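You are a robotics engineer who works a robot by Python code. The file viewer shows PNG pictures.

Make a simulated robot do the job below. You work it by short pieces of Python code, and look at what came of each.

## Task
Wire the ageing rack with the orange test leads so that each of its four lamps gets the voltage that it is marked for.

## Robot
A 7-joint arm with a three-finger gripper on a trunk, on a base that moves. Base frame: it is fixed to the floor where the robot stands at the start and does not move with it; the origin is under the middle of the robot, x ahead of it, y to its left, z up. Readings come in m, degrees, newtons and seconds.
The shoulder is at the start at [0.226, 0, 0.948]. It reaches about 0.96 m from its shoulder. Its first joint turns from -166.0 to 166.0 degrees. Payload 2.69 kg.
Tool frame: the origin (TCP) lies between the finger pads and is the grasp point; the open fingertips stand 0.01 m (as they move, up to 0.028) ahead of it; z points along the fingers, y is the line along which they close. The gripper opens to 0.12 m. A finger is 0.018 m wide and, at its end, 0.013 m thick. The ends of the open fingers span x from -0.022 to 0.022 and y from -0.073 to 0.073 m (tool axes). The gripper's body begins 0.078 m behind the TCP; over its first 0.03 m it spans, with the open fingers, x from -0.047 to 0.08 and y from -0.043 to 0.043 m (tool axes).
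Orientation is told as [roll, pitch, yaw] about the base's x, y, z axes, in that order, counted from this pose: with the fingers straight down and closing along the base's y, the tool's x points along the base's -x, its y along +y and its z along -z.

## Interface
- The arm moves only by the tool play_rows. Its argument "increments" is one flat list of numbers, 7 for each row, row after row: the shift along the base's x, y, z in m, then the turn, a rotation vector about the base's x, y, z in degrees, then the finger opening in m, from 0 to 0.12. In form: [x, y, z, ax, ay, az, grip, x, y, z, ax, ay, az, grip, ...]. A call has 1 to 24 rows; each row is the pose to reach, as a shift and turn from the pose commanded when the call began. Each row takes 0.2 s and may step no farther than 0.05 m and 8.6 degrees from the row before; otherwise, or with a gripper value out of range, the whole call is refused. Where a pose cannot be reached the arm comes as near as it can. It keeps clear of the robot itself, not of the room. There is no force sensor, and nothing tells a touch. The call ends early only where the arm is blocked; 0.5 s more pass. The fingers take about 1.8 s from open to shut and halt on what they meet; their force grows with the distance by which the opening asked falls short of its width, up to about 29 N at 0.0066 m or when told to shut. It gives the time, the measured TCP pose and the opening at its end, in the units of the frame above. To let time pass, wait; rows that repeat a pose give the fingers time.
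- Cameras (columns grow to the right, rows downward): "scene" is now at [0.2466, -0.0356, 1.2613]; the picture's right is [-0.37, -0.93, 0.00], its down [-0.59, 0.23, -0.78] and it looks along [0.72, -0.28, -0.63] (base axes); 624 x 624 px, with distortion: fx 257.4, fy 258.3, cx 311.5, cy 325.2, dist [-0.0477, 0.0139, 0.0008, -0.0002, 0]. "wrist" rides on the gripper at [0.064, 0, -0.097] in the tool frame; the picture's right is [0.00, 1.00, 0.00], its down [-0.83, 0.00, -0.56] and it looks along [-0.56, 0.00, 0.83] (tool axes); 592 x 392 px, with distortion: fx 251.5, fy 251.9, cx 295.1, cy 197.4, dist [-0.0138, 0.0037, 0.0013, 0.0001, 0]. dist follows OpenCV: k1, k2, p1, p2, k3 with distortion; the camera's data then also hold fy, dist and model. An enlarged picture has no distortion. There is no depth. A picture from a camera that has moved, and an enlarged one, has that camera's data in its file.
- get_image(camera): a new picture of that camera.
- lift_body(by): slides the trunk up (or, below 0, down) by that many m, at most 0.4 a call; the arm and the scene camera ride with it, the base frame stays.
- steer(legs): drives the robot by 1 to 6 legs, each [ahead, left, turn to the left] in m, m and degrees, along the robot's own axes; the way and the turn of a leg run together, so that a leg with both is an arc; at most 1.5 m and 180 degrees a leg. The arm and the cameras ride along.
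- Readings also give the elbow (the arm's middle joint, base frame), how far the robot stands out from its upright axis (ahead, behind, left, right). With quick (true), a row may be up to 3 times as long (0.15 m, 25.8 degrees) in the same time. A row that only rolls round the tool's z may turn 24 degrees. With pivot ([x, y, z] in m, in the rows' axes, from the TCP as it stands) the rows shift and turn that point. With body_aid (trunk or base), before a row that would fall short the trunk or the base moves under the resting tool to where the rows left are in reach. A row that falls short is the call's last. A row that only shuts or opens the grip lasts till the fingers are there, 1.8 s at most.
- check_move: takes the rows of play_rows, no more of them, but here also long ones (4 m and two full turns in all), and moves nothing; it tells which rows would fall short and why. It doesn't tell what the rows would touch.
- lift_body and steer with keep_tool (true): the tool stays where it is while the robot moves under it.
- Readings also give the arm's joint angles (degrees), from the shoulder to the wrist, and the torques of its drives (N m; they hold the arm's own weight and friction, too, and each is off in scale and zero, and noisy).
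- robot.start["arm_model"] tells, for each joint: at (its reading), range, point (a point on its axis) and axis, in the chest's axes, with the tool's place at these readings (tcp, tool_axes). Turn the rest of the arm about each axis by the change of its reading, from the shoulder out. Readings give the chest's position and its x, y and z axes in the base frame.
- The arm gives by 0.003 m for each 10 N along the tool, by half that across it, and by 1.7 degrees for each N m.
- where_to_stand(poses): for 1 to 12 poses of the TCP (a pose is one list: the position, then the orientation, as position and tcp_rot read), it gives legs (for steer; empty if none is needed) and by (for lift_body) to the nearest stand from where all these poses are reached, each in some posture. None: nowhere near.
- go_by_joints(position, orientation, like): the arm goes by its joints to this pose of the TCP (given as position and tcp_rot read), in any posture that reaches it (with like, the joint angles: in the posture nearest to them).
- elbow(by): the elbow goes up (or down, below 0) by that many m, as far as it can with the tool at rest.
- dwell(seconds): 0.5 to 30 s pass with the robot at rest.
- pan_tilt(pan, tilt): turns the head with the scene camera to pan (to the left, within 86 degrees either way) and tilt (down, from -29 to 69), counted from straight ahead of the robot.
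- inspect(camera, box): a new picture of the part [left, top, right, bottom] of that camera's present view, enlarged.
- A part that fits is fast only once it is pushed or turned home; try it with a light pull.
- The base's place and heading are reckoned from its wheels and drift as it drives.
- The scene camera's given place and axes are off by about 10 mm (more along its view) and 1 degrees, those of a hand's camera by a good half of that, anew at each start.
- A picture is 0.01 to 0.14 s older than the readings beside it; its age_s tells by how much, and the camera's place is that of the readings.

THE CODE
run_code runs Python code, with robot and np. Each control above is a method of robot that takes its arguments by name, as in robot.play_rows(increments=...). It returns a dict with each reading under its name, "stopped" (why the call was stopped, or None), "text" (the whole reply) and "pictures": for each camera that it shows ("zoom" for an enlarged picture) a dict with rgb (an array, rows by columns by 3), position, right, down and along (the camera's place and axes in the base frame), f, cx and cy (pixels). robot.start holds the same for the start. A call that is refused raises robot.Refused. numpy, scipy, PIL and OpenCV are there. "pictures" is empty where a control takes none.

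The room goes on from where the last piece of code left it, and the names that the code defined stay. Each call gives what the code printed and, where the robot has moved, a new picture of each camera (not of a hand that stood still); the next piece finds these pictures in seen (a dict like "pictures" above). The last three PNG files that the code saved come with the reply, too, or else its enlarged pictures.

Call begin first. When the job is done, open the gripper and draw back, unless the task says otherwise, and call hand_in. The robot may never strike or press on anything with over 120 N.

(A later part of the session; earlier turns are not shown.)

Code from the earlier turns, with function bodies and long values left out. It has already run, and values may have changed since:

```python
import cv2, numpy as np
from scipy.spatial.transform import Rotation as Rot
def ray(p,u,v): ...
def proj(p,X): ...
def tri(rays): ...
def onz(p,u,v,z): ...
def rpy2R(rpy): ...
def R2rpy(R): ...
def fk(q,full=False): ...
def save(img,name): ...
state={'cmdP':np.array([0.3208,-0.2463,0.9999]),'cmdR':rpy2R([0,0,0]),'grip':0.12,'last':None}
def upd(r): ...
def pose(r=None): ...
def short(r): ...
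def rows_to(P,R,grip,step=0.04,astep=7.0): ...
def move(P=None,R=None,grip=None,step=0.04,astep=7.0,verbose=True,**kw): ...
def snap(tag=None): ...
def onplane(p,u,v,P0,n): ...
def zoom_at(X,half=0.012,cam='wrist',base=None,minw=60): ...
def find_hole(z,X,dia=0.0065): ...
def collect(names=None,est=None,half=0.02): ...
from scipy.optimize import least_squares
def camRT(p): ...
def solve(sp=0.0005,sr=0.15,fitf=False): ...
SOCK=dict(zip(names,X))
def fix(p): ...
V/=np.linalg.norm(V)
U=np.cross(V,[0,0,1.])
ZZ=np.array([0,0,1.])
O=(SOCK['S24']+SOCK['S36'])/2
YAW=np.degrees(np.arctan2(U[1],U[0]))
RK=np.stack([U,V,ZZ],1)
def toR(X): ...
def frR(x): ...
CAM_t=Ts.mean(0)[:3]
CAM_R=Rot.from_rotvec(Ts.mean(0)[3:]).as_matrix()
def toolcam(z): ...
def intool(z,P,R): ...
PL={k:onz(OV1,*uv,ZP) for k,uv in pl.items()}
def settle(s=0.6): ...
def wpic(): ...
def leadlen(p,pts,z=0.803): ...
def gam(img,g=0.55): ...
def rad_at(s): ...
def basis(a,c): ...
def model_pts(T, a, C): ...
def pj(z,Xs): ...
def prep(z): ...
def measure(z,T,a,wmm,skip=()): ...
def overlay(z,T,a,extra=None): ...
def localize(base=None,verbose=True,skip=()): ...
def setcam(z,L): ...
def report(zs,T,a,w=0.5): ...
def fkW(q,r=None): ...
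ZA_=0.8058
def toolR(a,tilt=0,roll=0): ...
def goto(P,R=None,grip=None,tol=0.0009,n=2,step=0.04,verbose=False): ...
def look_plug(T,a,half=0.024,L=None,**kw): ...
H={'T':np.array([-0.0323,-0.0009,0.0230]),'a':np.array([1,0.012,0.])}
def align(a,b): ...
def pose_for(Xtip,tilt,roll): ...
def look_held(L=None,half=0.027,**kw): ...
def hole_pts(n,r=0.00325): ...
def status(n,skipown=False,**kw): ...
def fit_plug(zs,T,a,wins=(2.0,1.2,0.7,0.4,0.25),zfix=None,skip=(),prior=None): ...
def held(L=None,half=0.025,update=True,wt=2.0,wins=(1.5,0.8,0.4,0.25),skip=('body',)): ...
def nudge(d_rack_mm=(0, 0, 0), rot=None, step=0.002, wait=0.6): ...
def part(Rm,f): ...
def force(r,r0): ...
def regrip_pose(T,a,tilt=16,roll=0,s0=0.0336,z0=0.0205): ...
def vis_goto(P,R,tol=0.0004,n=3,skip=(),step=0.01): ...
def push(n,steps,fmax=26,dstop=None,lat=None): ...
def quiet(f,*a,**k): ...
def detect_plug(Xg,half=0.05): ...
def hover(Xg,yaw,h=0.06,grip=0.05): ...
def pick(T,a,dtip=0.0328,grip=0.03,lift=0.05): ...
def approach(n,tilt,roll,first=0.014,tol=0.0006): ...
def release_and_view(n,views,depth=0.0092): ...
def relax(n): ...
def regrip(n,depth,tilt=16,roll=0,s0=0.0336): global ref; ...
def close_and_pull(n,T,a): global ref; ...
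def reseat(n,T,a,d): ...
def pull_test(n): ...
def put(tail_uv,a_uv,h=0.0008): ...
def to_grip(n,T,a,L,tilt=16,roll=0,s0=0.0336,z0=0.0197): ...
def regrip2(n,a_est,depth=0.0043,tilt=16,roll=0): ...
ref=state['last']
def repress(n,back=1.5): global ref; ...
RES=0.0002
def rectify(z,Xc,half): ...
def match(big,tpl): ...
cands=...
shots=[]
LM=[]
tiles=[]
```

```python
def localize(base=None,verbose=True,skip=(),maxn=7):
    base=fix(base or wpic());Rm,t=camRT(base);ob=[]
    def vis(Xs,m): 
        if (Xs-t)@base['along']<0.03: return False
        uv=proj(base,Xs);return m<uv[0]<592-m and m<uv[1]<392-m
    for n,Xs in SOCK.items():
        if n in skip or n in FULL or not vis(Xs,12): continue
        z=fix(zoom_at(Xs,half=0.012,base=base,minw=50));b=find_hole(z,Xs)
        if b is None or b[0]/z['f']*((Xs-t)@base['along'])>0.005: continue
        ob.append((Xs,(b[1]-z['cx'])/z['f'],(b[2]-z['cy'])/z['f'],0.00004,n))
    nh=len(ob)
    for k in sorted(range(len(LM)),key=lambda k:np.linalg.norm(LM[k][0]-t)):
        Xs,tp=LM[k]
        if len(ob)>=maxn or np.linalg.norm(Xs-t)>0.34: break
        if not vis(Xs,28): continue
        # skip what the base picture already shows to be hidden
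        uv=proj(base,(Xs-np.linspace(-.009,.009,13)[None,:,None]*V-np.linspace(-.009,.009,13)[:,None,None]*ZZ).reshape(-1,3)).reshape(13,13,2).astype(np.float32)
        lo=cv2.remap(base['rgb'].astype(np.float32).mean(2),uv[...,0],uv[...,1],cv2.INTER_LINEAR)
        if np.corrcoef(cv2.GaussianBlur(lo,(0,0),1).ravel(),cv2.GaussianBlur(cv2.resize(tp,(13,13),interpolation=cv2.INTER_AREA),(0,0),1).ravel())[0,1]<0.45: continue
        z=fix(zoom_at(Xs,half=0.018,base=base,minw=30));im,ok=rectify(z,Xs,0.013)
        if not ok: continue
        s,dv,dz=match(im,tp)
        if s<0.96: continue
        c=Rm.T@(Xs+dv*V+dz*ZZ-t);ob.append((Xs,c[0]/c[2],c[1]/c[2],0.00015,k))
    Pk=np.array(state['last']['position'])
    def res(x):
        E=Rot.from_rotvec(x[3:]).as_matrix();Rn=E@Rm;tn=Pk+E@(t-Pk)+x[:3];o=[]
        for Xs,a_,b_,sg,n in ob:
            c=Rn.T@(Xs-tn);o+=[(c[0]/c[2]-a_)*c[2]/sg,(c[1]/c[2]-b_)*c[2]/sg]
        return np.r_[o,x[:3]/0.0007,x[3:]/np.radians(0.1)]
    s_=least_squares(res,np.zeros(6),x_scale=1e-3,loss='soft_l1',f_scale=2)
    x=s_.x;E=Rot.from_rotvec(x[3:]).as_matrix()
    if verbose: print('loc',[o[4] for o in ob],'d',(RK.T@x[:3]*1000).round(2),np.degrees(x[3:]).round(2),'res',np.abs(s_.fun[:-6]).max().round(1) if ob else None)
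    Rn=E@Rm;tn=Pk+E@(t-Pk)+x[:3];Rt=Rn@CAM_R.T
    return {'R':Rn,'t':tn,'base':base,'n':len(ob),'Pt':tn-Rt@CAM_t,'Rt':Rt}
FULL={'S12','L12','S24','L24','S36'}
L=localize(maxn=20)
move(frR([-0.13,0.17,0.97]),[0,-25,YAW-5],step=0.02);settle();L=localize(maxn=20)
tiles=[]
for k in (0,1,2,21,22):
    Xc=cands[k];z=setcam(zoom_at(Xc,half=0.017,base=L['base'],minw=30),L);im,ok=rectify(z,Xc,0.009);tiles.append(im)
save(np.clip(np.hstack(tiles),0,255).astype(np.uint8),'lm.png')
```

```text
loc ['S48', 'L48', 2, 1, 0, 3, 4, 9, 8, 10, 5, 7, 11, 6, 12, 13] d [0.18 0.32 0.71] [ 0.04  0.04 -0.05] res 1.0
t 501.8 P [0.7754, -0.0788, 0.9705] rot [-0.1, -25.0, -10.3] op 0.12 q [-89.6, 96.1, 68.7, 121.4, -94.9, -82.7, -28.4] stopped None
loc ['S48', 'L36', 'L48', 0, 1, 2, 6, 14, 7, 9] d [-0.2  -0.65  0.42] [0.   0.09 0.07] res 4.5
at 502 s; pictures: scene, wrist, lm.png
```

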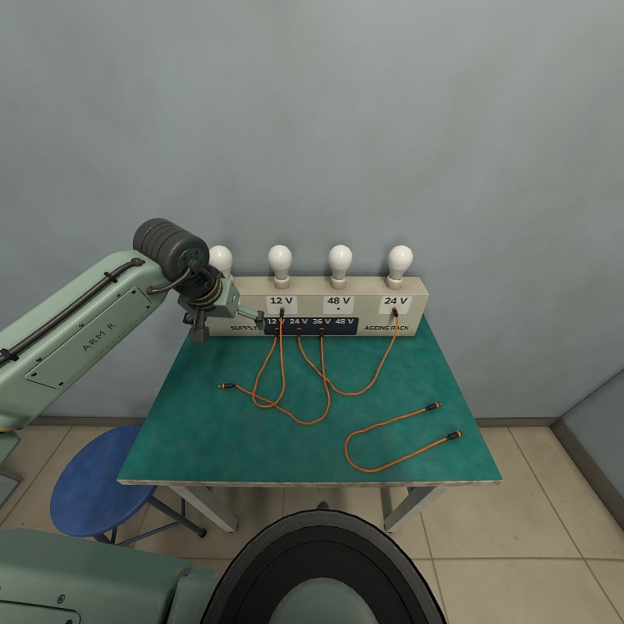

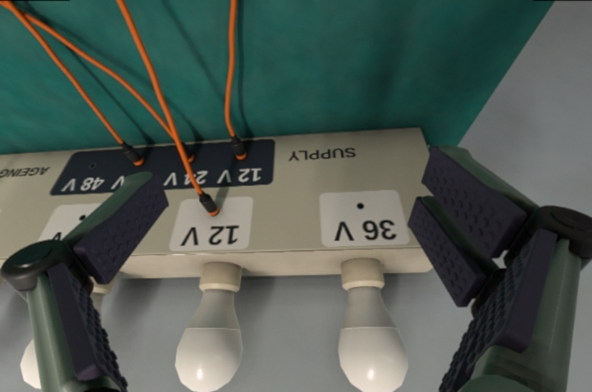

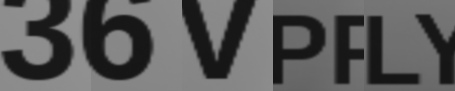

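```python
LM_old=list(LM);LM=[];L=localize();LM=LM_old
for k in (0,1,2,6,14,7,9):
    Xc,tp=LM[k];z=setcam(zoom_at(Xc,half=0.018,base=L['base'],minw=30),L);im,ok=rectify(z,Xc,0.013);s,dv,dz=match(im,tp);print(k,round(float(s),3),round(dv*1e3,2),round(dz*1e3,2))
    if s>0.96: LM[k]=(Xc+dv*V+dz*ZZ,tp)
for k in (0,1,2,21,22):
    Xc=cands[k];z=setcam(zoom_at(Xc,half=0.017,base=L['base'],minw=30),L);im,ok=rectify(z,Xc,0.009);LM.append((Xc,im))
L=localize(maxn=20)
Sx=seen['scene'];Xg=onz(Sx,227,386,ZA_)+[-0.008,0,0];print(toR(Xg))
move(frR([-0.19,0.19,0.97]),[0,0,YAW],grip=0.05,step=0.02)
T,a=hover(Xg,85,h=0.08,grip=0.05)
```

```text
loc ['S48', 'L36', 'L48'] d [ 0.18 -0.13  0.12] [-0.07  0.06 -0.05] res 0.4
0 0.995 0.5 -0.07
1 0.996 0.5 -0.16
2 0.997 0.52 -0.04
6 0.999 0.43 -0.19
14 0.995 0.75 -0.58
7 0.998 0.34 -0.04
9 0.997 0.28 0.02
loc ['S48', 'L36', 'L48', 22, 21, 20, 0, 1, 2, 6, 23, 24, 14, 7, 9] d [ 0.19 -0.09  0.1 ] [-0.07  0.06 -0.05] res 0.6
[-0.1811  0.2036  0.8058]
t 503.6 P [0.7174, -0.0525, 0.9709] rot [0.1, 0.0, -5.6] op 0.0493 q [-86.4, 104.7, 72.5, 112.5, -110.5, -100.0, -29.0] stopped None
t 507.7 P [0.7289, -0.0501, 0.9085] rot [0.2, -0.1, 84.7] op 0.0493 q [-86.6, 105.6, 82.6, 114.4, -107.3, -90.3, -118.0] stopped None
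plug tip(rack) [-0.1771  0.2254  0.8058] axis [ 0.0786 -0.9969 -0.0005] | tool tip mm [-31.5  -2.7 103.3] yaw,pitch in tool [-4.6 -0. ] n 164 144 0.034
at 508 s; pictures: scene, wrist, fit.png
```

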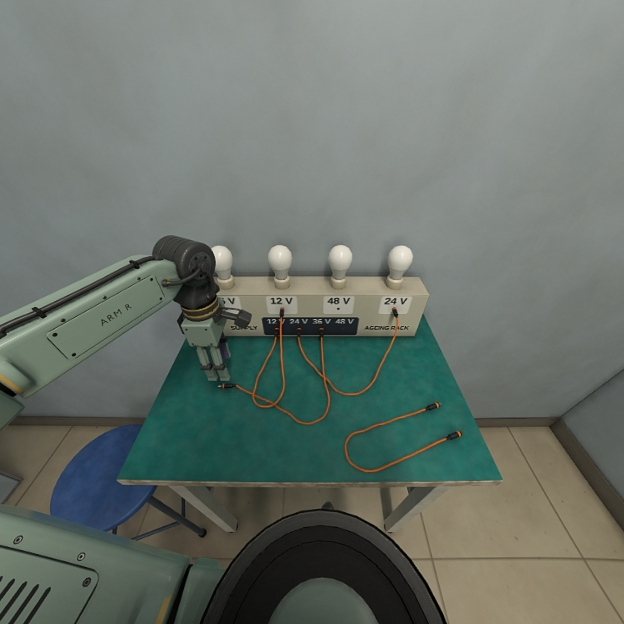

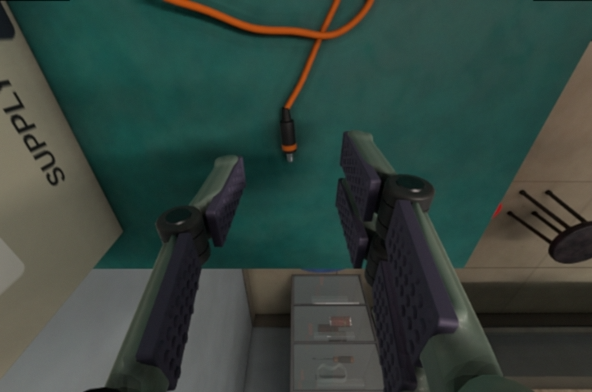

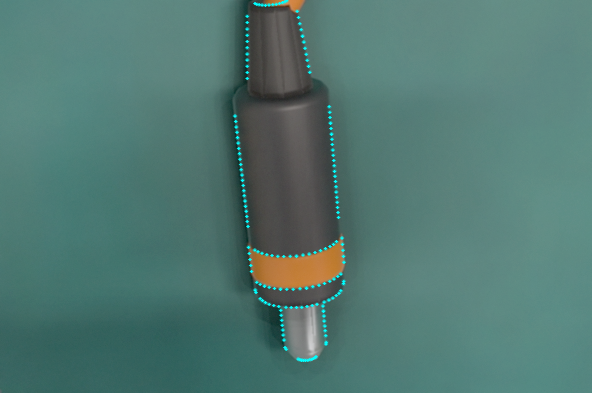

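```python
pick(T,a,dtip=0.0278,grip=0.028,lift=0.035)
H['piv']=(0.026,H['piv'][1]-0.0003);held(update=False,wt=0);
```

```text
plug tip(rack) [-0.1768  0.2259  0.8058] axis [ 0.0808 -0.9967 -0.0004] | tool tip mm [-27.9   0.2  52.8] yaw,pitch in tool [-0.2 -0.2] n 164 134 0.047
plug tip(rack) [-0.1764  0.225   0.8058] axis [ 0.0762 -0.9971 -0.0001] | tool tip mm [-28.5  -1.   30. ] yaw,pitch in tool [-0.1 -0. ] n 164 127 0.048
plug tip(rack) [-0.1783  0.2242  0.8058] axis [ 0.0785 -0.9969 -0.0001] | tool tip mm [-27.3  -0.1  21.7] yaw,pitch in tool [-0.1 -0.1] n 161 123 0.048
plug tip(rack) [-0.1784  0.2261  0.8058] axis [ 0.0801 -0.9968 -0.0005] | tool tip mm [-28.3  -0.3  23. ] yaw,pitch in tool [ 0.2 -0.1] n 162 104 0.066
plug tip(rack) [-0.1783  0.2245  0.808 ] axis [ 0.0777 -0.997   0.0001] | tool tip mm [-26.7  -0.3  20.8] yaw,pitch in tool [ 0.4 -0. ] n 160 134 0.039
piv z 0.023029105741460318 0.020835019038217904
opening 0.0117
plug tip(rack) [-0.1754  0.2241  0.8409] axis [ 0.0789 -0.9968  0.0152] | tool tip mm [-27.9  -0.8  22.8] yaw,pitch in tool [0.4 0.9] n 120 79 0.044
opening 0.0117 [-86.0, 103.0, 87.8, 115.4, -102.7, -86.4, -123.3]
plug tip(rack) [-0.1755  0.2258  0.8393] axis [ 0.0795 -0.9965 -0.0258] | tool tip mm [-29.6  -0.9  24.4] yaw,pitch in tool [ 0.3 -1.5] n 122 108 0.022
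at 517 s; pictures: scene, wrist, fit.png
```

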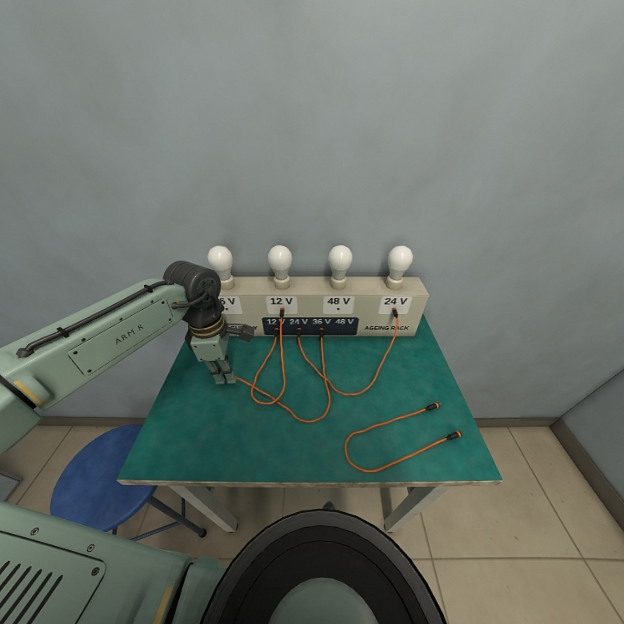

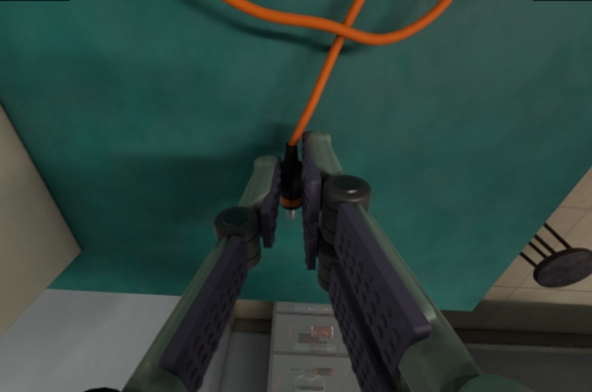

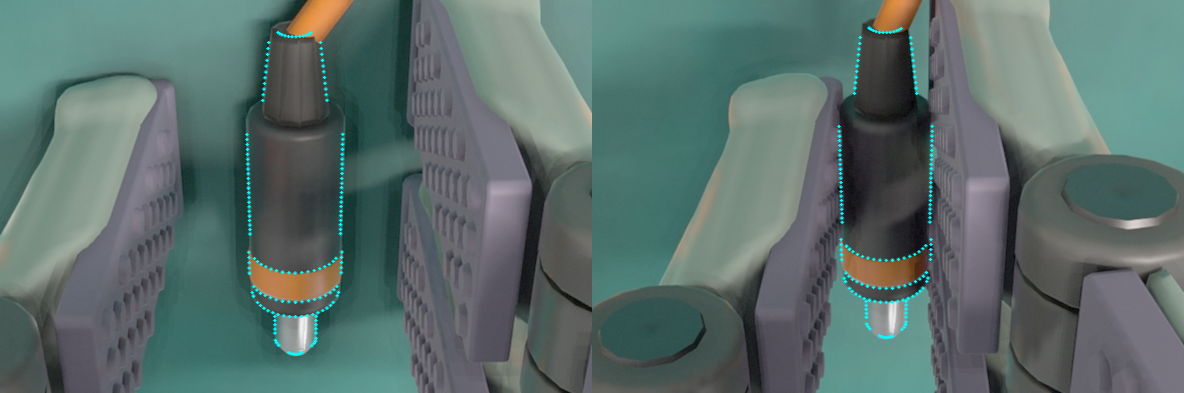

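```python
move(frR([-0.15,0.21,0.90]),[0,0,35],step=0.01,astep=4,verbose=False)
P,R=pose_for(SOCK['L36']-U*0.04,0,20);move(P,R,step=0.01,astep=4)
L,T,a,z,e=approach('L36',0,20)
ref=state['last']
L,T,a,z,e=push('L36',[2.5,2,2,1.5,1.2,1.0,1],fmax=7.5,dstop=4.5,lat=-e[1:]*500)
```

```text
t 523.1 P [0.8421, -0.0237, 0.9257] rot [-19.8, -0.7, -4.7] op 0.0117 q [-71.4, 93.4, 76.2, 79.1, -110.6, -100.1, -12.1] stopped None
tip [-13.18   0.34   0.09] dir [-0.7 -0.5] inhand [-27.6  -0.6  22.2] [-0.2  0.2] n 7
tip [-6.17  0.28  0.49] dir [-0.2 -0.1] inhand [-27.6  -0.6  22.1] [-0.2  0.1] n 7
tip [-3.26 -0.06  0.23] dir [-0.2 -0.1] inhand [-27.6  -0.6  22.1] [-0.3  0.1] n 6
tip [-0.38  0.16  0.14] dir [-0.4 -0.1] inhand [-27.6  -0.5  22.1] F [ 1.2 -0.2 -2.5] lag [-1.  -0.1 -0.1] op 0.0117 n 6
tip [0.93 0.14 0.36] dir [-0.5  0. ] inhand [-27.6  -0.5  22.1] F [ 1.9 -1.7 -0.4] lag [-0.3  0.  -0.4] op 0.0117 n 1
tip [2.31 0.09 0.  ] dir [-0.5  0.2] inhand [-27.6  -0.4  22.2] F [ 5.1 -1.2 -2.7] lag [ 0.2  0.  -0.1] op 0.0117 n 7
tip [3.31 0.36 0.28] dir [-0.4  0.2] inhand [-27.6  -0.4  22.1] F [ 6.1  0.5 -2.1] lag [ 0.7 -0.3 -0.4] op 0.0117 n 7
tip [3.81 0.33 0.29] dir [-0.5  0.2] inhand [-27.6  -0.4  22.1] F [ 7.8 -1.  -2.4] lag [ 1.4 -0.2 -0.4] op 0.0117 n 7
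at 533 s; pictures: scene, wrist, fit.png
```

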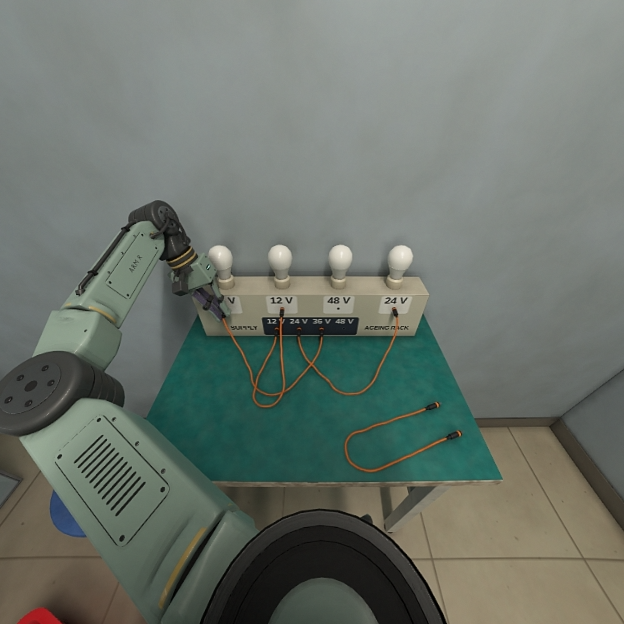

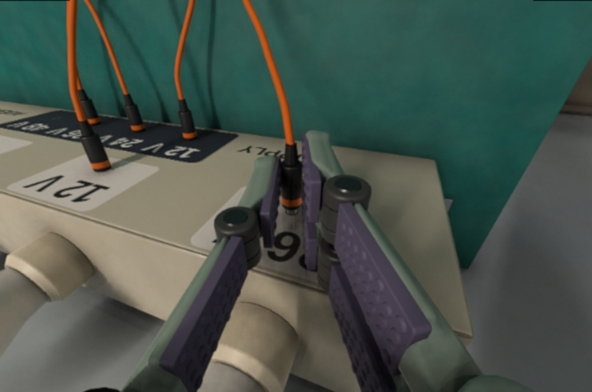

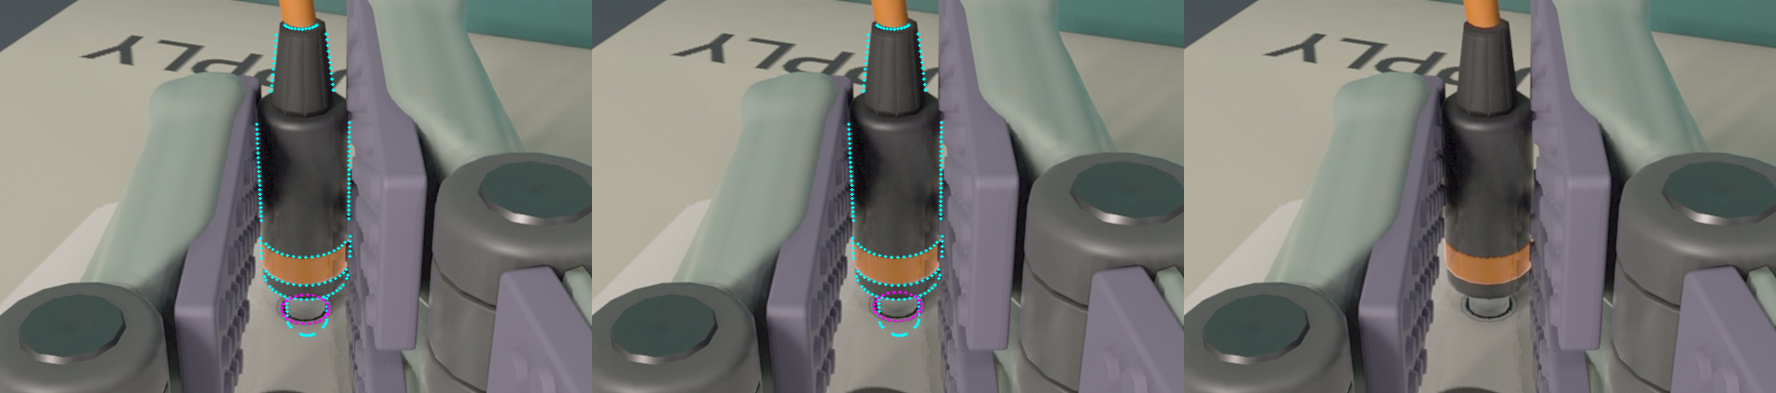

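```python
L,T,a,z,e=push('L36',[0.9],fmax=99);a_est=a
relax('L36')
L,T,a=regrip2('L36',a_est,depth=0.0045)
if abs((T-O)@U-0.0045)<0.0012 and np.degrees(np.arccos(-a@U))<4:
    L,z=to_grip('L36',T,a,L,s0=0.034)
    ref=state['last'];move(grip=0.0,verbose=False);settle();print('op',state['last']['opening'],'F',force(state['last'],ref))
    L,T,a,z,e=push('L36',[2,2,2,2,2,1.5,1.5,1.5],fmax=17)
```

```text
tip [4.12 0.26 0.17] dir [-0.3  0.6] inhand [-27.7  -0.4  22.3] F [ 8.5 -1.2 -2.6] lag [ 2.  -0.2 -0.5] op 0.0117 n 7
relaxed F [ 0.  -2.3 -1.8]
loc [21, 0, 23, 24, 6, 7, 8] d [-0.21  0.12  1.43] [-0.07 -0.01 -0.05] res 2.1
plug tip(rack) [0.0054 0.2247 0.9052] axis [-0.9983 -0.0092 -0.0578] | tool tip mm [-35.3  -0.4  29.8] yaw,pitch in tool [-0.1 12.2] n 134 84 0.06
>> in L36 depth mm 5.38 tail dir deg (left,up) [-0.5 -3.3]
in hand [-32.959   -0.3814  29.4637] (0.027, np.float64(0.022107503229606015)) wanted [-32.6829  -0.8     29.0717] n 7
op 0.0113 F [-0.2 -1.8  0.3]
tip [ 5.35  0.   -0.73] dir [ 0.9 -1.5] inhand [-32.8  -1.2  30.2] F [ 5.7 -1.1 -0.6] lag [ 1.6 -0.  -0.6] op 0.0113 n 6
tip [ 5.78  0.01 -0.7 ] dir [ 1.  -1.3] inhand [-32.8  -1.2  30.2] F [ 9.8 -0.8 -0.3] lag [ 3.1 -0.1 -0.8] op 0.0113 n 6
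tip [ 9.07 -0.12 -0.24] dir [ 1.2 -2.2] inhand [-33.2  -1.4  29.8] F [ 8.1 -0.9  0.1] lag [ 2.1 -0.1 -0.7] op 0.0113 n 6
tip [10.37 -0.17 -0.14] dir [ 1.3 -2.4] inhand [-33.2  -1.4  29.7] F [ 8.4 -0.6 -0.5] lag [ 2.8 -0.  -0.7] op 0.0113 n 6
tip [10.37 -0.09 -0.  ] dir [ 1.2 -2.2] inhand [-33.2  -1.4  29.6] F [14.1 -0.3 -0.5] lag [ 4.7 -0.1 -1. ] op 0.0113 n 6
tip [10.43 -0.11 -0.05] dir [ 1.2 -2.2] inhand [-33.2  -1.4  29.6] F [20.5 -0.3 -2. ] lag [ 6.  -0.1 -1. ] op 0.0113 n 6
at 549 s; pictures: scene, wrist, fit.png
```

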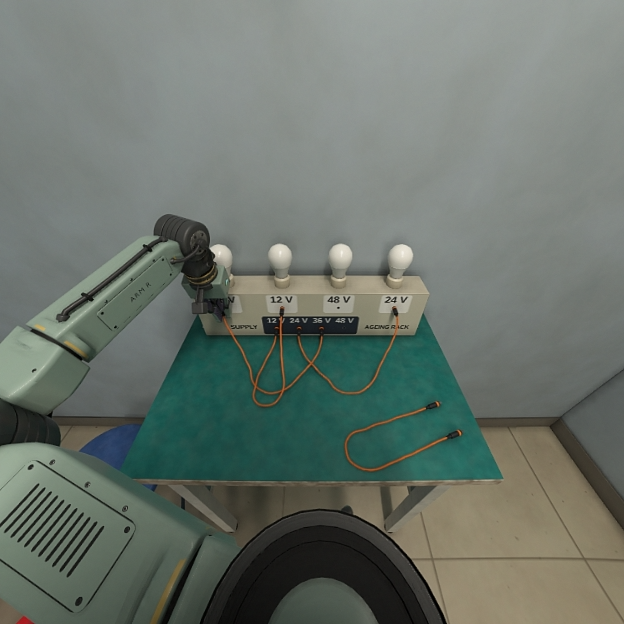

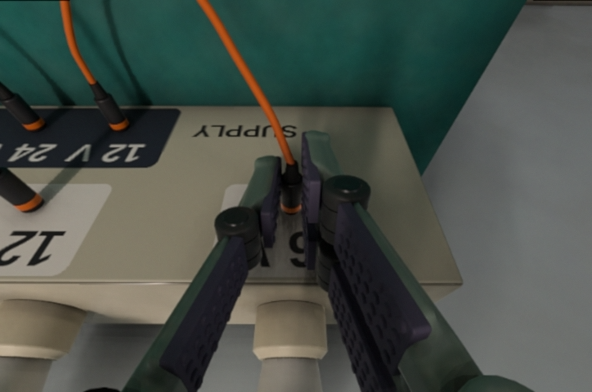

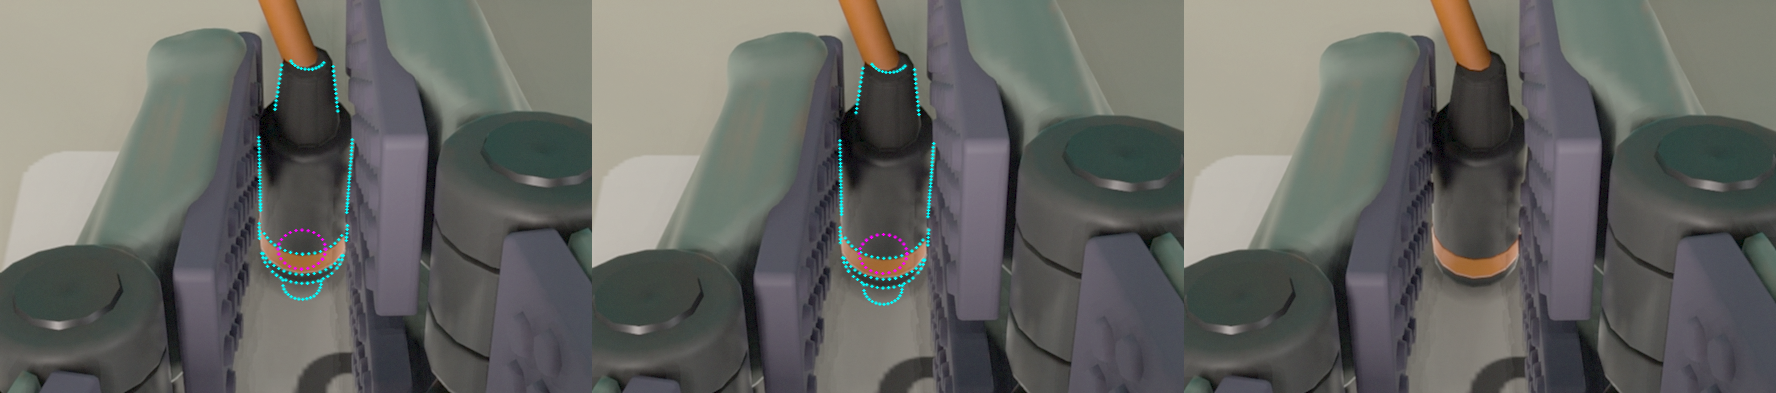

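```python
pull_test('L36')
zs=release_and_view('L36',[([-0.075,0.06,0.045],[-30,-15,YAW-25])])
FULL.add('L36')
```

```text
relaxed F [ 1.1 -1.  -0.2]
tip [10.46 -0.02 -0.19] dir [ 1.1 -3.1] inhand [-33.2  -1.3  29.7] F [-2.4 -0.8 -0.3] lag [-2.1 -0.1 -0.2] op 0.0113 n 6
tip [10.26  0.02 -0.04] dir [ 1.1 -2.5] inhand [-33.2  -1.4  29.7] F [12.   0.1 -2.4] lag [ 2.8 -0.2 -0.8] op 0.0113 n 6
relaxed F [ 1.  -0.3 -2.5]
  n 7
  n 7
L36 tip rel socket [8.81 0.09 0.53] dir [ 0.6 -1.3] 0.046167608418630386
at 560 s; pictures: scene, wrist, fit.png
```

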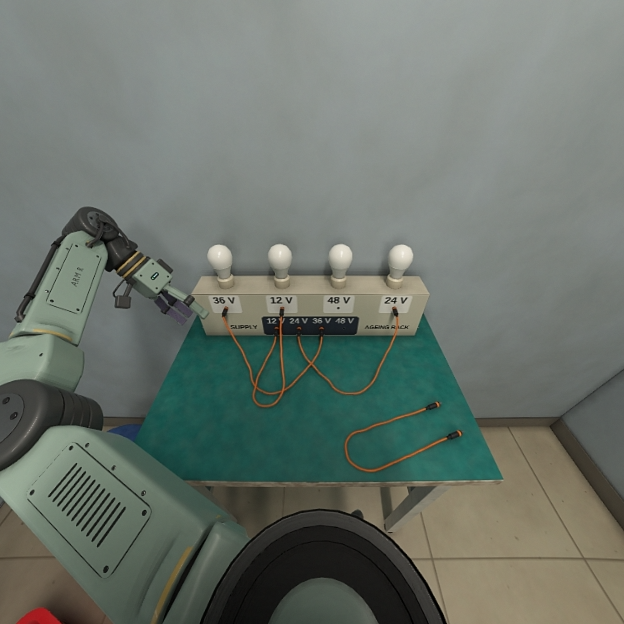

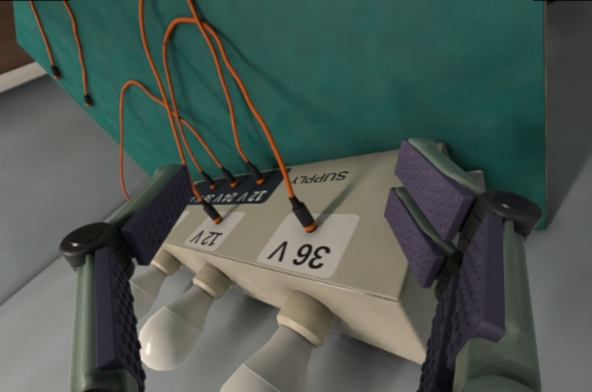

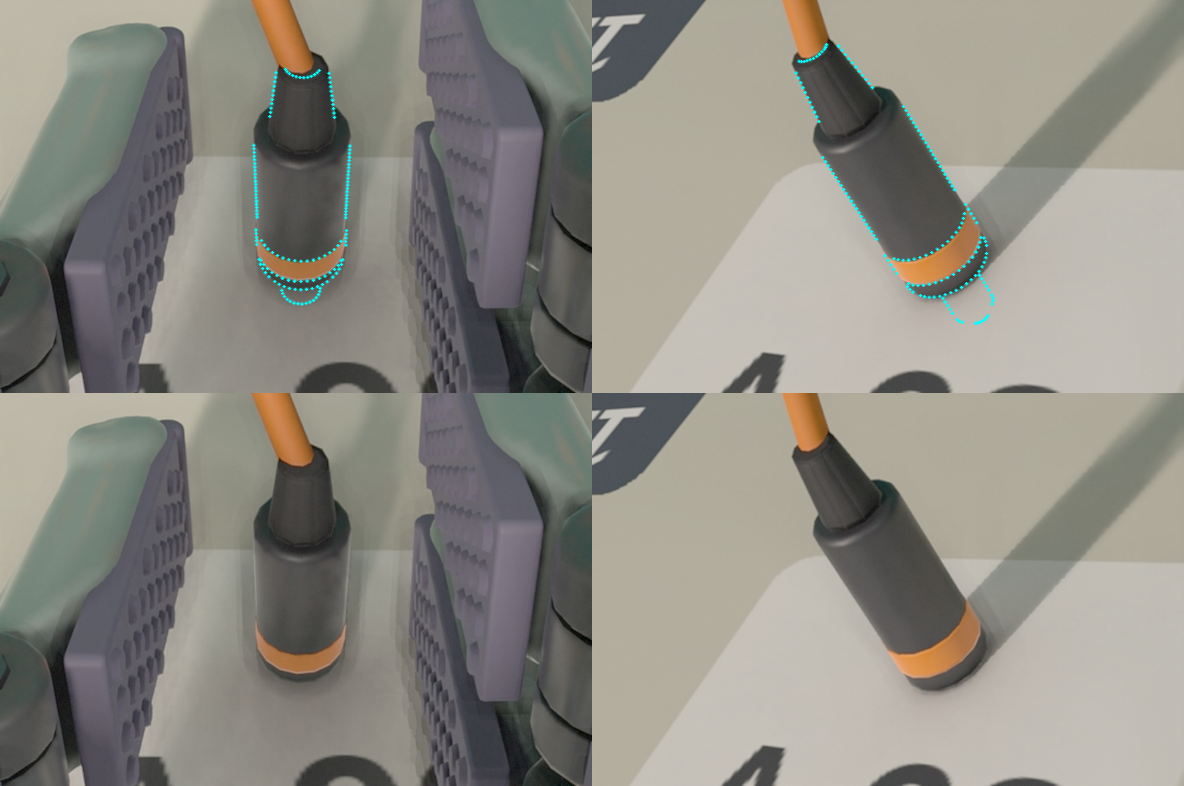

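```python
move(frR([-0.15,0.22,0.99]),[0,0,YAW],grip=0.05,step=0.02,verbose=False)
move(frR([-0.22,-0.26,0.97]),[0,0,-70],step=0.03)
T,a=hover(PL['A1']+[0,0.004,0],-75,h=0.06,grip=0.04)
pick(T,a,dtip=0.0283,grip=0.028)
H['piv']=(0.026,H['piv'][1]-0.0003);held(update=False,wt=0);
```

```text
t 566.0 P [0.647, -0.4983, 0.9691] rot [0.0, 0.0, -70.1] op 0.0505 q [-23.9, 110.9, 76.0, 111.9, -114.6, -94.5, -25.9] stopped None
t 568.4 P [0.6279, -0.5084, 0.8875] rot [-0.1, 0.0, -75.0] op 0.0401 q [-21.6, 105.3, 84.3, 118.2, -106.2, -87.7, -26.5] stopped None
plug tip(rack) [-0.2243 -0.306   0.8058] axis [-0.322   0.9467 -0.    ] | tool tip mm [-34.4  -2.2  83. ] yaw,pitch in tool [ 1.5 -0. ] n 174 133 0.041
plug tip(rack) [-0.2241 -0.3055  0.8058] axis [-0.322   0.9467  0.0004] | tool tip mm [-28.1  -2.1  53.3] yaw,pitch in tool [ 0.1 -0.1] n 170 118 0.045
plug tip(rack) [-0.2244 -0.3056  0.8058] axis [-0.3226  0.9466  0.0002] | tool tip mm [-26.3  -1.6  31.9] yaw,pitch in tool [-0.3  0. ] n 163 120 0.048
plug tip(rack) [-0.2257 -0.3043  0.8058] axis [-0.3173  0.9483  0.0004] | tool tip mm [-27.5  -1.   22. ] yaw,pitch in tool [ 0.4 -0.1] n 164 107 0.056
plug tip(rack) [-0.226  -0.3051  0.8058] axis [-0.3222  0.9467  0.0002] | tool tip mm [-27.5  -0.8  21.4] yaw,pitch in tool [-0.3  0. ] n 163 115 0.056
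plug tip(rack) [-0.2255 -0.3068  0.8035] axis [-0.3208  0.9471  0.0001] | tool tip mm [-29.2  -0.8  23.7] yaw,pitch in tool [-0.2  0. ] n 165 98 0.061
piv z 0.021409806839090315 0.023704008288090495
opening 0.0115
plug tip(rack) [-0.2231 -0.305   0.8523] axis [-0.3187  0.9478  0.0119] | tool tip mm [-29.2  -0.8  22.4] yaw,pitch in tool [-0.   0.7] n 122 91 0.028
opening 0.0115 [-20.6, 104.2, 85.5, 117.9, -104.6, -87.2, -25.1]
plug tip(rack) [-0.2227 -0.3063  0.8513] axis [-0.3181  0.9476 -0.0295] | tool tip mm [-30.5  -0.8  23.4] yaw,pitch in tool [ 0.  -1.7] n 125 108 0.02
at 578 s; pictures: scene, wrist, fit.png
```

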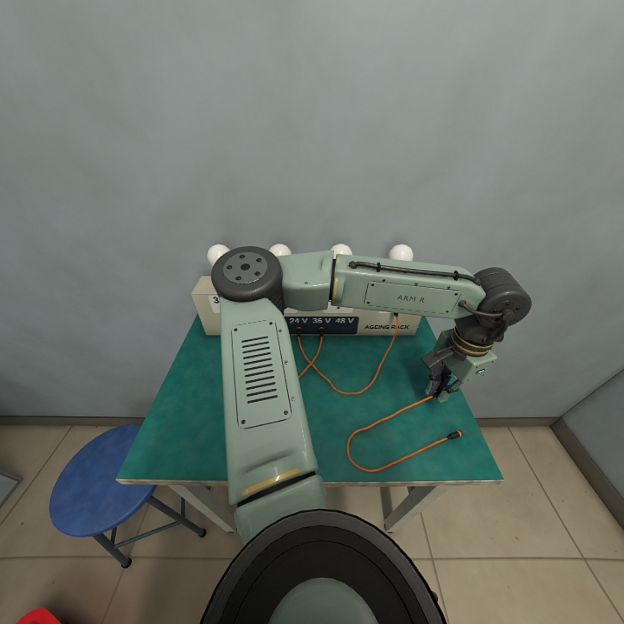

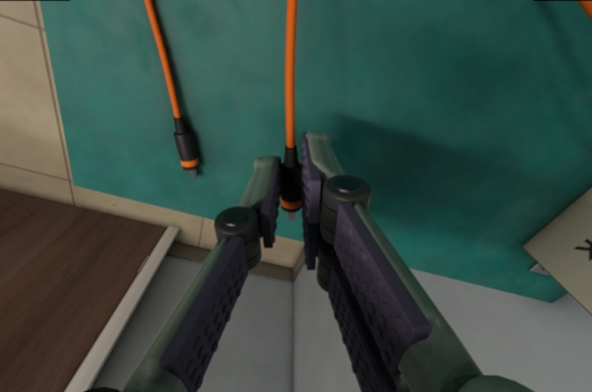

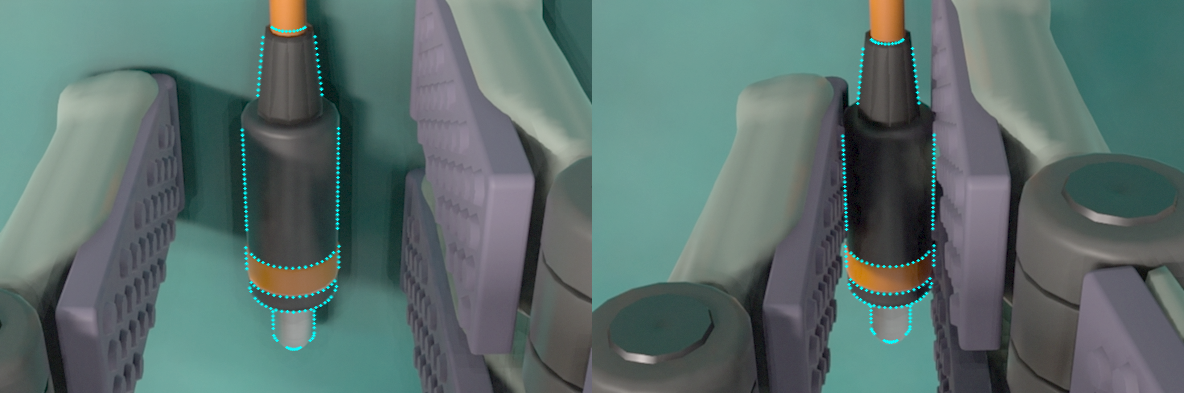

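```python
move(frR([-0.17,-0.27,0.935]),[0,0,-60],step=0.01,astep=4,verbose=False)
move(frR([-0.125,-0.17,0.95]),[0,0,-25],step=0.01,astep=4);settle()
```

```text
t 582.9 P [0.7494, -0.4183, 0.9504] rot [0.0, 0.0, -25.1] op 0.0115 q [-34.9, 108.1, 80.3, 105.4, -110.1, -94.2, -52.1] stopped None
at 583 s; pictures: scene, wrist
```

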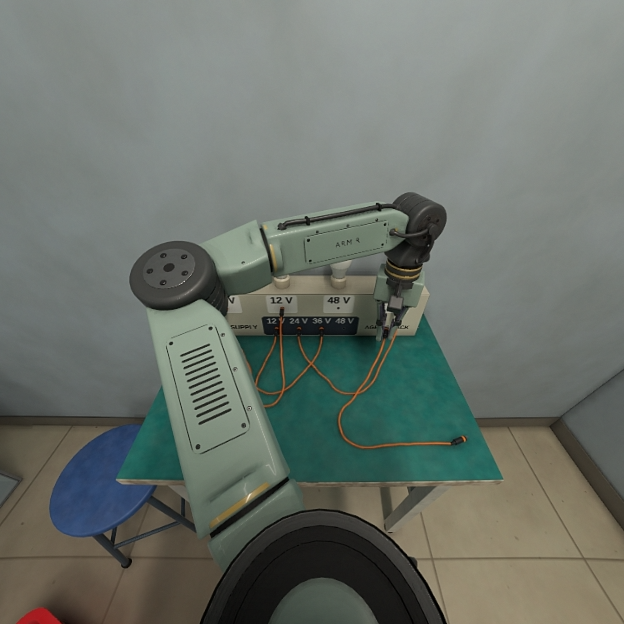

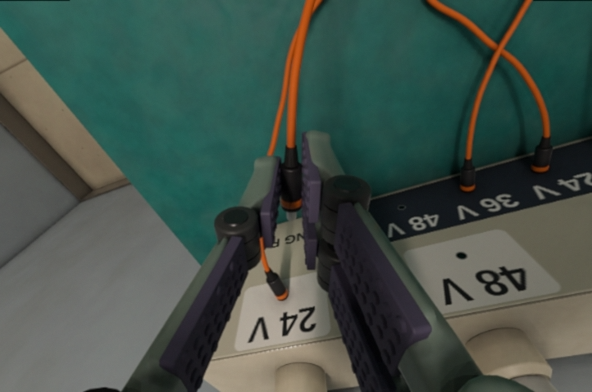

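```python
move(frR([-0.085,-0.11,0.945]),[0,0,-12],step=0.01,astep=4,verbose=False)
P,R=pose_for(SOCK['L48']-U*0.035,0,20);move(P,R,step=0.01,astep=4)
L,T,a,z,e=approach('L48',0,20)
ref=state['last']
L,T,a,z,e=push('L48',[2.5,2,2,1.5,1.2,1.0,1],fmax=7.5,dstop=4.8,lat=-e[1:]*500)
```

```text
t 587.4 P [0.8199, -0.3187, 0.9262] rot [-19.9, -0.5, -4.9] op 0.0115 q [-52.9, 96.2, 77.8, 101.1, -111.2, -85.1, -49.7] stopped None
tip [-13.95   0.31  -0.44] dir [0.3 0.4] inhand [-28.9  -0.8  22.3] [0.1 1. ] n 7
tip [-6.   -0.69  0.57] dir [0.3 0.6] inhand [-28.9  -0.8  22.3] [0.1 1.2] n 7
tip [-2.46 -0.56  0.77] dir [-0.3 -0.3] inhand [-28.9  -0.8  22.2] [0.1 1. ] n 7
tip [-2.42  0.45 -0.44] dir [-0.2 -0.2] inhand [-28.9  -0.8  22.3] [0.1 1.1] n 7
tip [-2.49  0.25 -0.59] dir [ 0.3 -0. ] inhand [-28.9  -0.8  22.4] [0.1 1.2] n 7
tip [ 0.38 -0.25 -0.88] dir [ 0.3 -0. ] inhand [-28.9  -0.7  22.4] F [0.5 0.1 0.4] lag [-1.2  0.2  1.2] op 0.0115 n 7
tip [ 1.82 -0.28 -0.76] dir [0.2 0.1] inhand [-28.9  -0.7  22.3] F [ 2.7 -0.5  2.1] lag [-0.7  0.4  1. ] op 0.0115 n 7
tip [ 2.78 -0.15 -0.85] dir [0.3 0.3] inhand [-28.9  -0.7  22.3] F [3.8 0.7 2.4] lag [0.3 0.1 1. ] op 0.0115 n 5
tip [ 3.93 -0.17 -0.95] dir [0.4 0.5] inhand [-28.9  -0.7  22.4] F [ 5.9 -1.3  2. ] lag [0.6 0.2 1. ] op 0.0115 n 7
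tip [ 4.5  -0.09 -0.88] dir [0.1 0.4] inhand [-28.9  -0.5  22.3] F [ 7.6 -1.7  2.1] lag [1.2 0.3 0.9] op 0.0115 n 5
at 600 s; pictures: scene, wrist, fit.png
```

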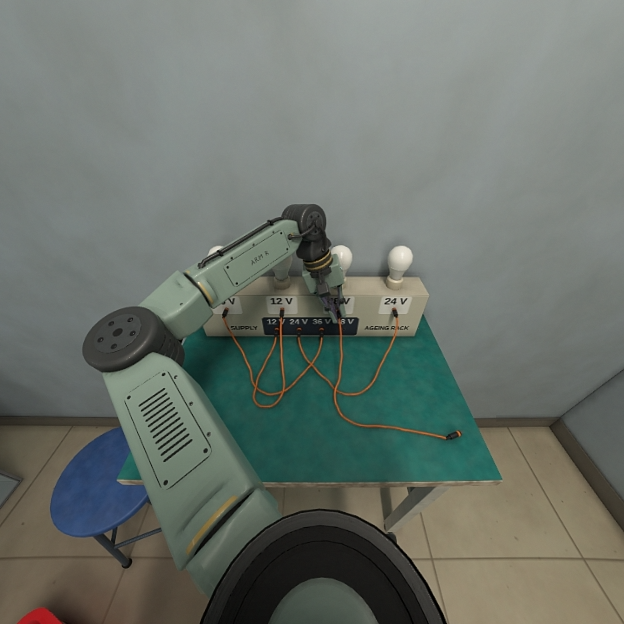

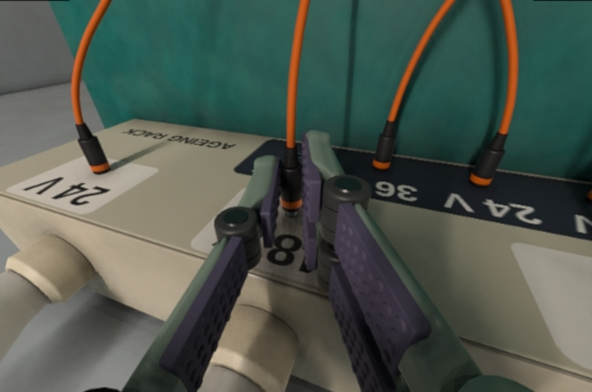

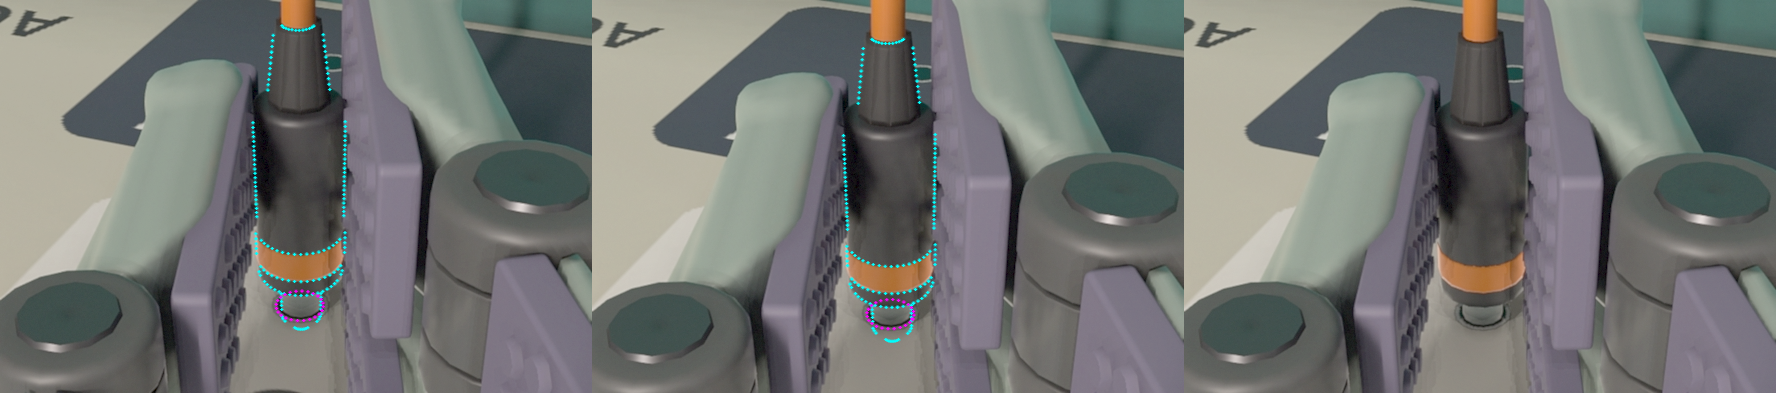

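```python
L,T,a,z,e=push('L48',[0.9],fmax=99);a_est=a
relax('L48')
L,T,a=regrip2('L48',a_est,depth=0.0043)
if abs((T-O)@U-0.0043)<0.0012 and np.degrees(np.arccos(-a@U))<3.5:
    L,z=to_grip('L48',T,a,L,s0=0.034)
    close_and_pull('L48',T,a)
    move(state['cmdP']-U*0.015,step=0.01,verbose=False)
    P,R=pose_for(SOCK['S48']-U*0.028,16,0);move(P,R,step=0.012,astep=4)
    L,T,a,z,e=approach('S48',16,0)
```

```text
tip [ 4.89 -0.18 -0.88] dir [0.3 0.5] inhand [-28.9  -0.6  22.4] F [ 8.6 -1.5  1. ] lag [1.7 0.2 0.9] op 0.0115 n 7
relaxed F [0.5 2.2 2.4]
loc ['S48', 4, 2, 10, 9, 8, 15] d [-1.54 -0.77  0.29] [-0.06 -0.1   0.07] res 1.5
plug tip(rack) [ 0.0047 -0.0749  0.9049] axis [-0.9999 -0.0029 -0.014 ] | tool tip mm [-34.8  -0.9  30.5] yaw,pitch in tool [-0.7 14.8] n 140 72 0.076
>> in L48 depth mm 4.73 tail dir deg (left,up) [-0.2 -0.8]
in hand [-32.5872  -1.0208  28.415 ] (0.027, np.float64(0.021064669056787912)) wanted [-32.6829  -0.8     29.0717] n 7
op 0.0116 F [ 0.3 -0.3 -0.4]
F [-0.4 -2.6 -0.7]
F [ 0.4  0.  -0.2]
F [ 0.3 -0.1 -1.1]
loc ['L48', 2, 13, 1, 9, 15, 8] d [-0.53 -0.83  0.9 ] [ 0.07 -0.06  0.11] res 1.2
plug tip(rack) [-0.0139 -0.0757  0.9045] axis [-0.9998  0.0223 -0.0004] | tool tip mm [-32.5  -1.4  28.8] yaw,pitch in tool [ 1.9 16.5] n 110 70 0.056
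>> tip rel socket mm [-13.92  -0.79  -0.4 ] tail dir deg (left,up) [ 1.3 -0. ] tq [-0.03, 16.25, -10.34, -3.17, 0.38, 0.28, -0.02]
free:
plug tip(rack) [-0.0145 -0.0757  0.9048] axis [-0.9997  0.0221  0.0061] | tool tip mm [-32.   -1.4  28.3] yaw,pitch in tool [ 1.9 16.9] n 107 72 0.044
t 617.7 P [0.813, -0.3494, 0.8498] rot [0.2, -16.4, -3.7] op 0.0116 q [-46.2, 102.9, 91.1, 116.2, -85.2, -78.2, -72.5] stopped None
tip [-12.82   0.23   0.78] dir [ 0.  -0.8] inhand [-32.7  -1.4  28.3] [ 1.7 15.6] n 7
tip [-5.77  0.37 -0.2 ] dir [ 0.  -0.2] inhand [-32.7  -1.4  28.4] [ 1.7 15.8] n 7
tip [-3.28 -0.53 -0.15] dir [-0.  -0.3] inhand [-32.7  -1.4  28.4] [ 1.6 15.7] n 7
at 621 s; pictures: scene, wrist, fit.png
```

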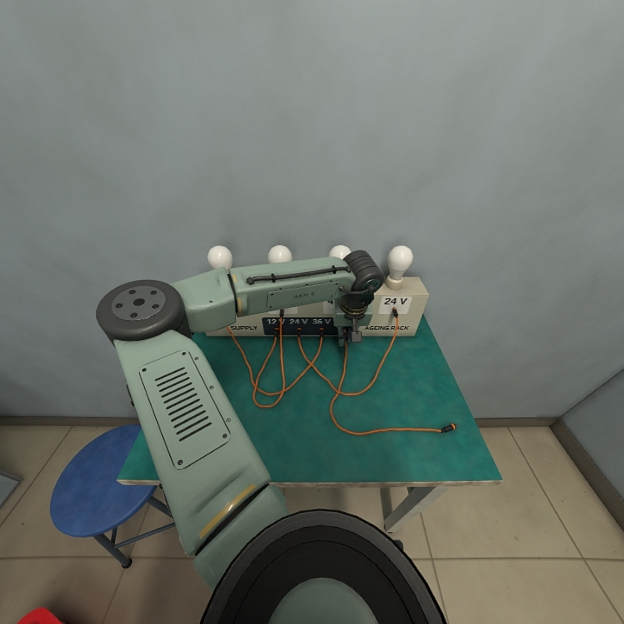

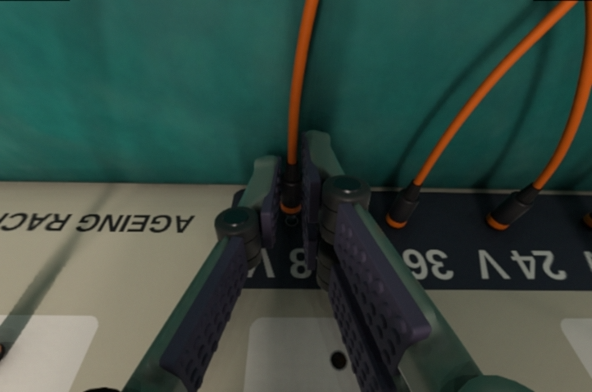

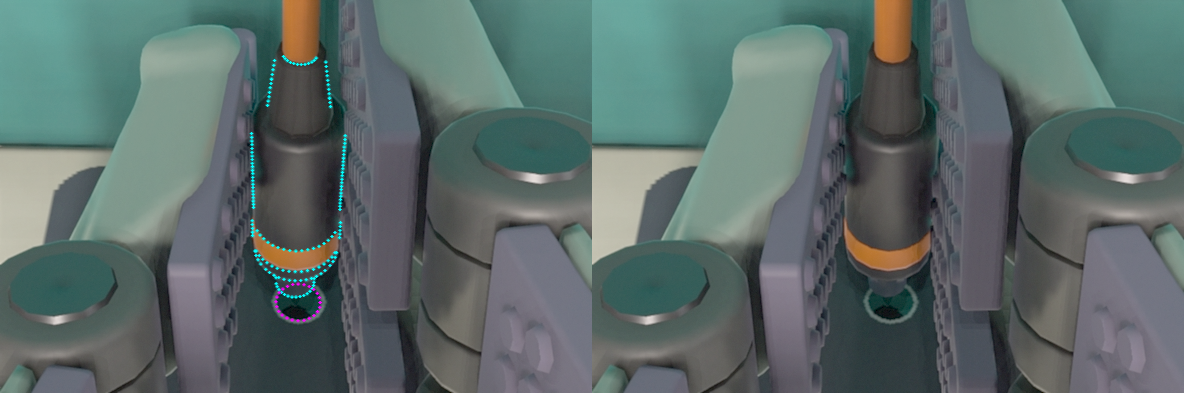

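```python
ref=state['last']
L,T,a,z,e=push('S48',[3,2],fmax=5,lat=(0.4,0.0))
if force(state['last'],ref)[0]<5.5:
    L,T,a,z,e=push('S48',[2.5,2.5,2.5,2.5,2,2,1.5,1.5],fmax=17)
```

```text
tip [ 0.33  0.09 -0.22] dir [ 0.5 -1. ] inhand [-32.8  -1.6  28. ] F [0.1 0.5 0.2] lag [-1.7 -0.4  0.4] op 0.0116 n 7
tip [ 1.83  0.07 -0.28] dir [ 0.5 -0.8] inhand [-32.8  -1.6  28.1] F [2.2 0.1 0.6] lag [-1.1 -0.4  0.4] op 0.0116 n 7
tip [ 3.12  0.02 -0.29] dir [ 0.5 -0.6] inhand [-32.8  -1.6  28.1] F [ 4.1 -0.5  0.4] lag [ 0.  -0.4  0.3] op 0.0116 n 7
tip [ 4.51 -0.1  -0.27] dir [ 0.5 -0.6] inhand [-32.8  -1.7  28.1] F [ 7.  -1.2  0.1] lag [ 1.1 -0.2  0.2] op 0.0116 n 7
tip [ 5.37 -0.08 -0.23] dir [ 0.5 -0.4] inhand [-32.8  -1.7  28.1] F [ 9.1 -1.5  0.2] lag [ 2.7 -0.2  0.1] op 0.0116 n 7
tip [ 8.54  0.02 -0.26] dir [ 0.5 -0.5] inhand [-32.8  -1.7  28.1] F [ 7.7 -1.2  0.5] lag [ 2.1 -0.3  0.1] op 0.0116 n 6
tip [ 9.7   0.   -0.16] dir [ 0.6 -0.1] inhand [-32.8  -1.7  28.1] F [ 9.8 -1.6  2.1] lag [ 2.8 -0.4 -0.2] op 0.0116 n 5
tip [ 9.72 -0.07 -0.08] dir [ 0.5 -0.1] inhand [-32.7  -1.7  28. ] F [16.3 -2.4 -0.7] lag [ 4.7 -0.2 -0.3] op 0.0116 n 6
tip [ 9.75 -0.08 -0.08] dir [ 0.4 -0.2] inhand [-32.7  -1.7  28. ] F [19.1 -2.6 -2.5] lag [ 6.1 -0.2 -0.3] op 0.0116 n 6
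at 632 s; pictures: scene, wrist, fit.png
```

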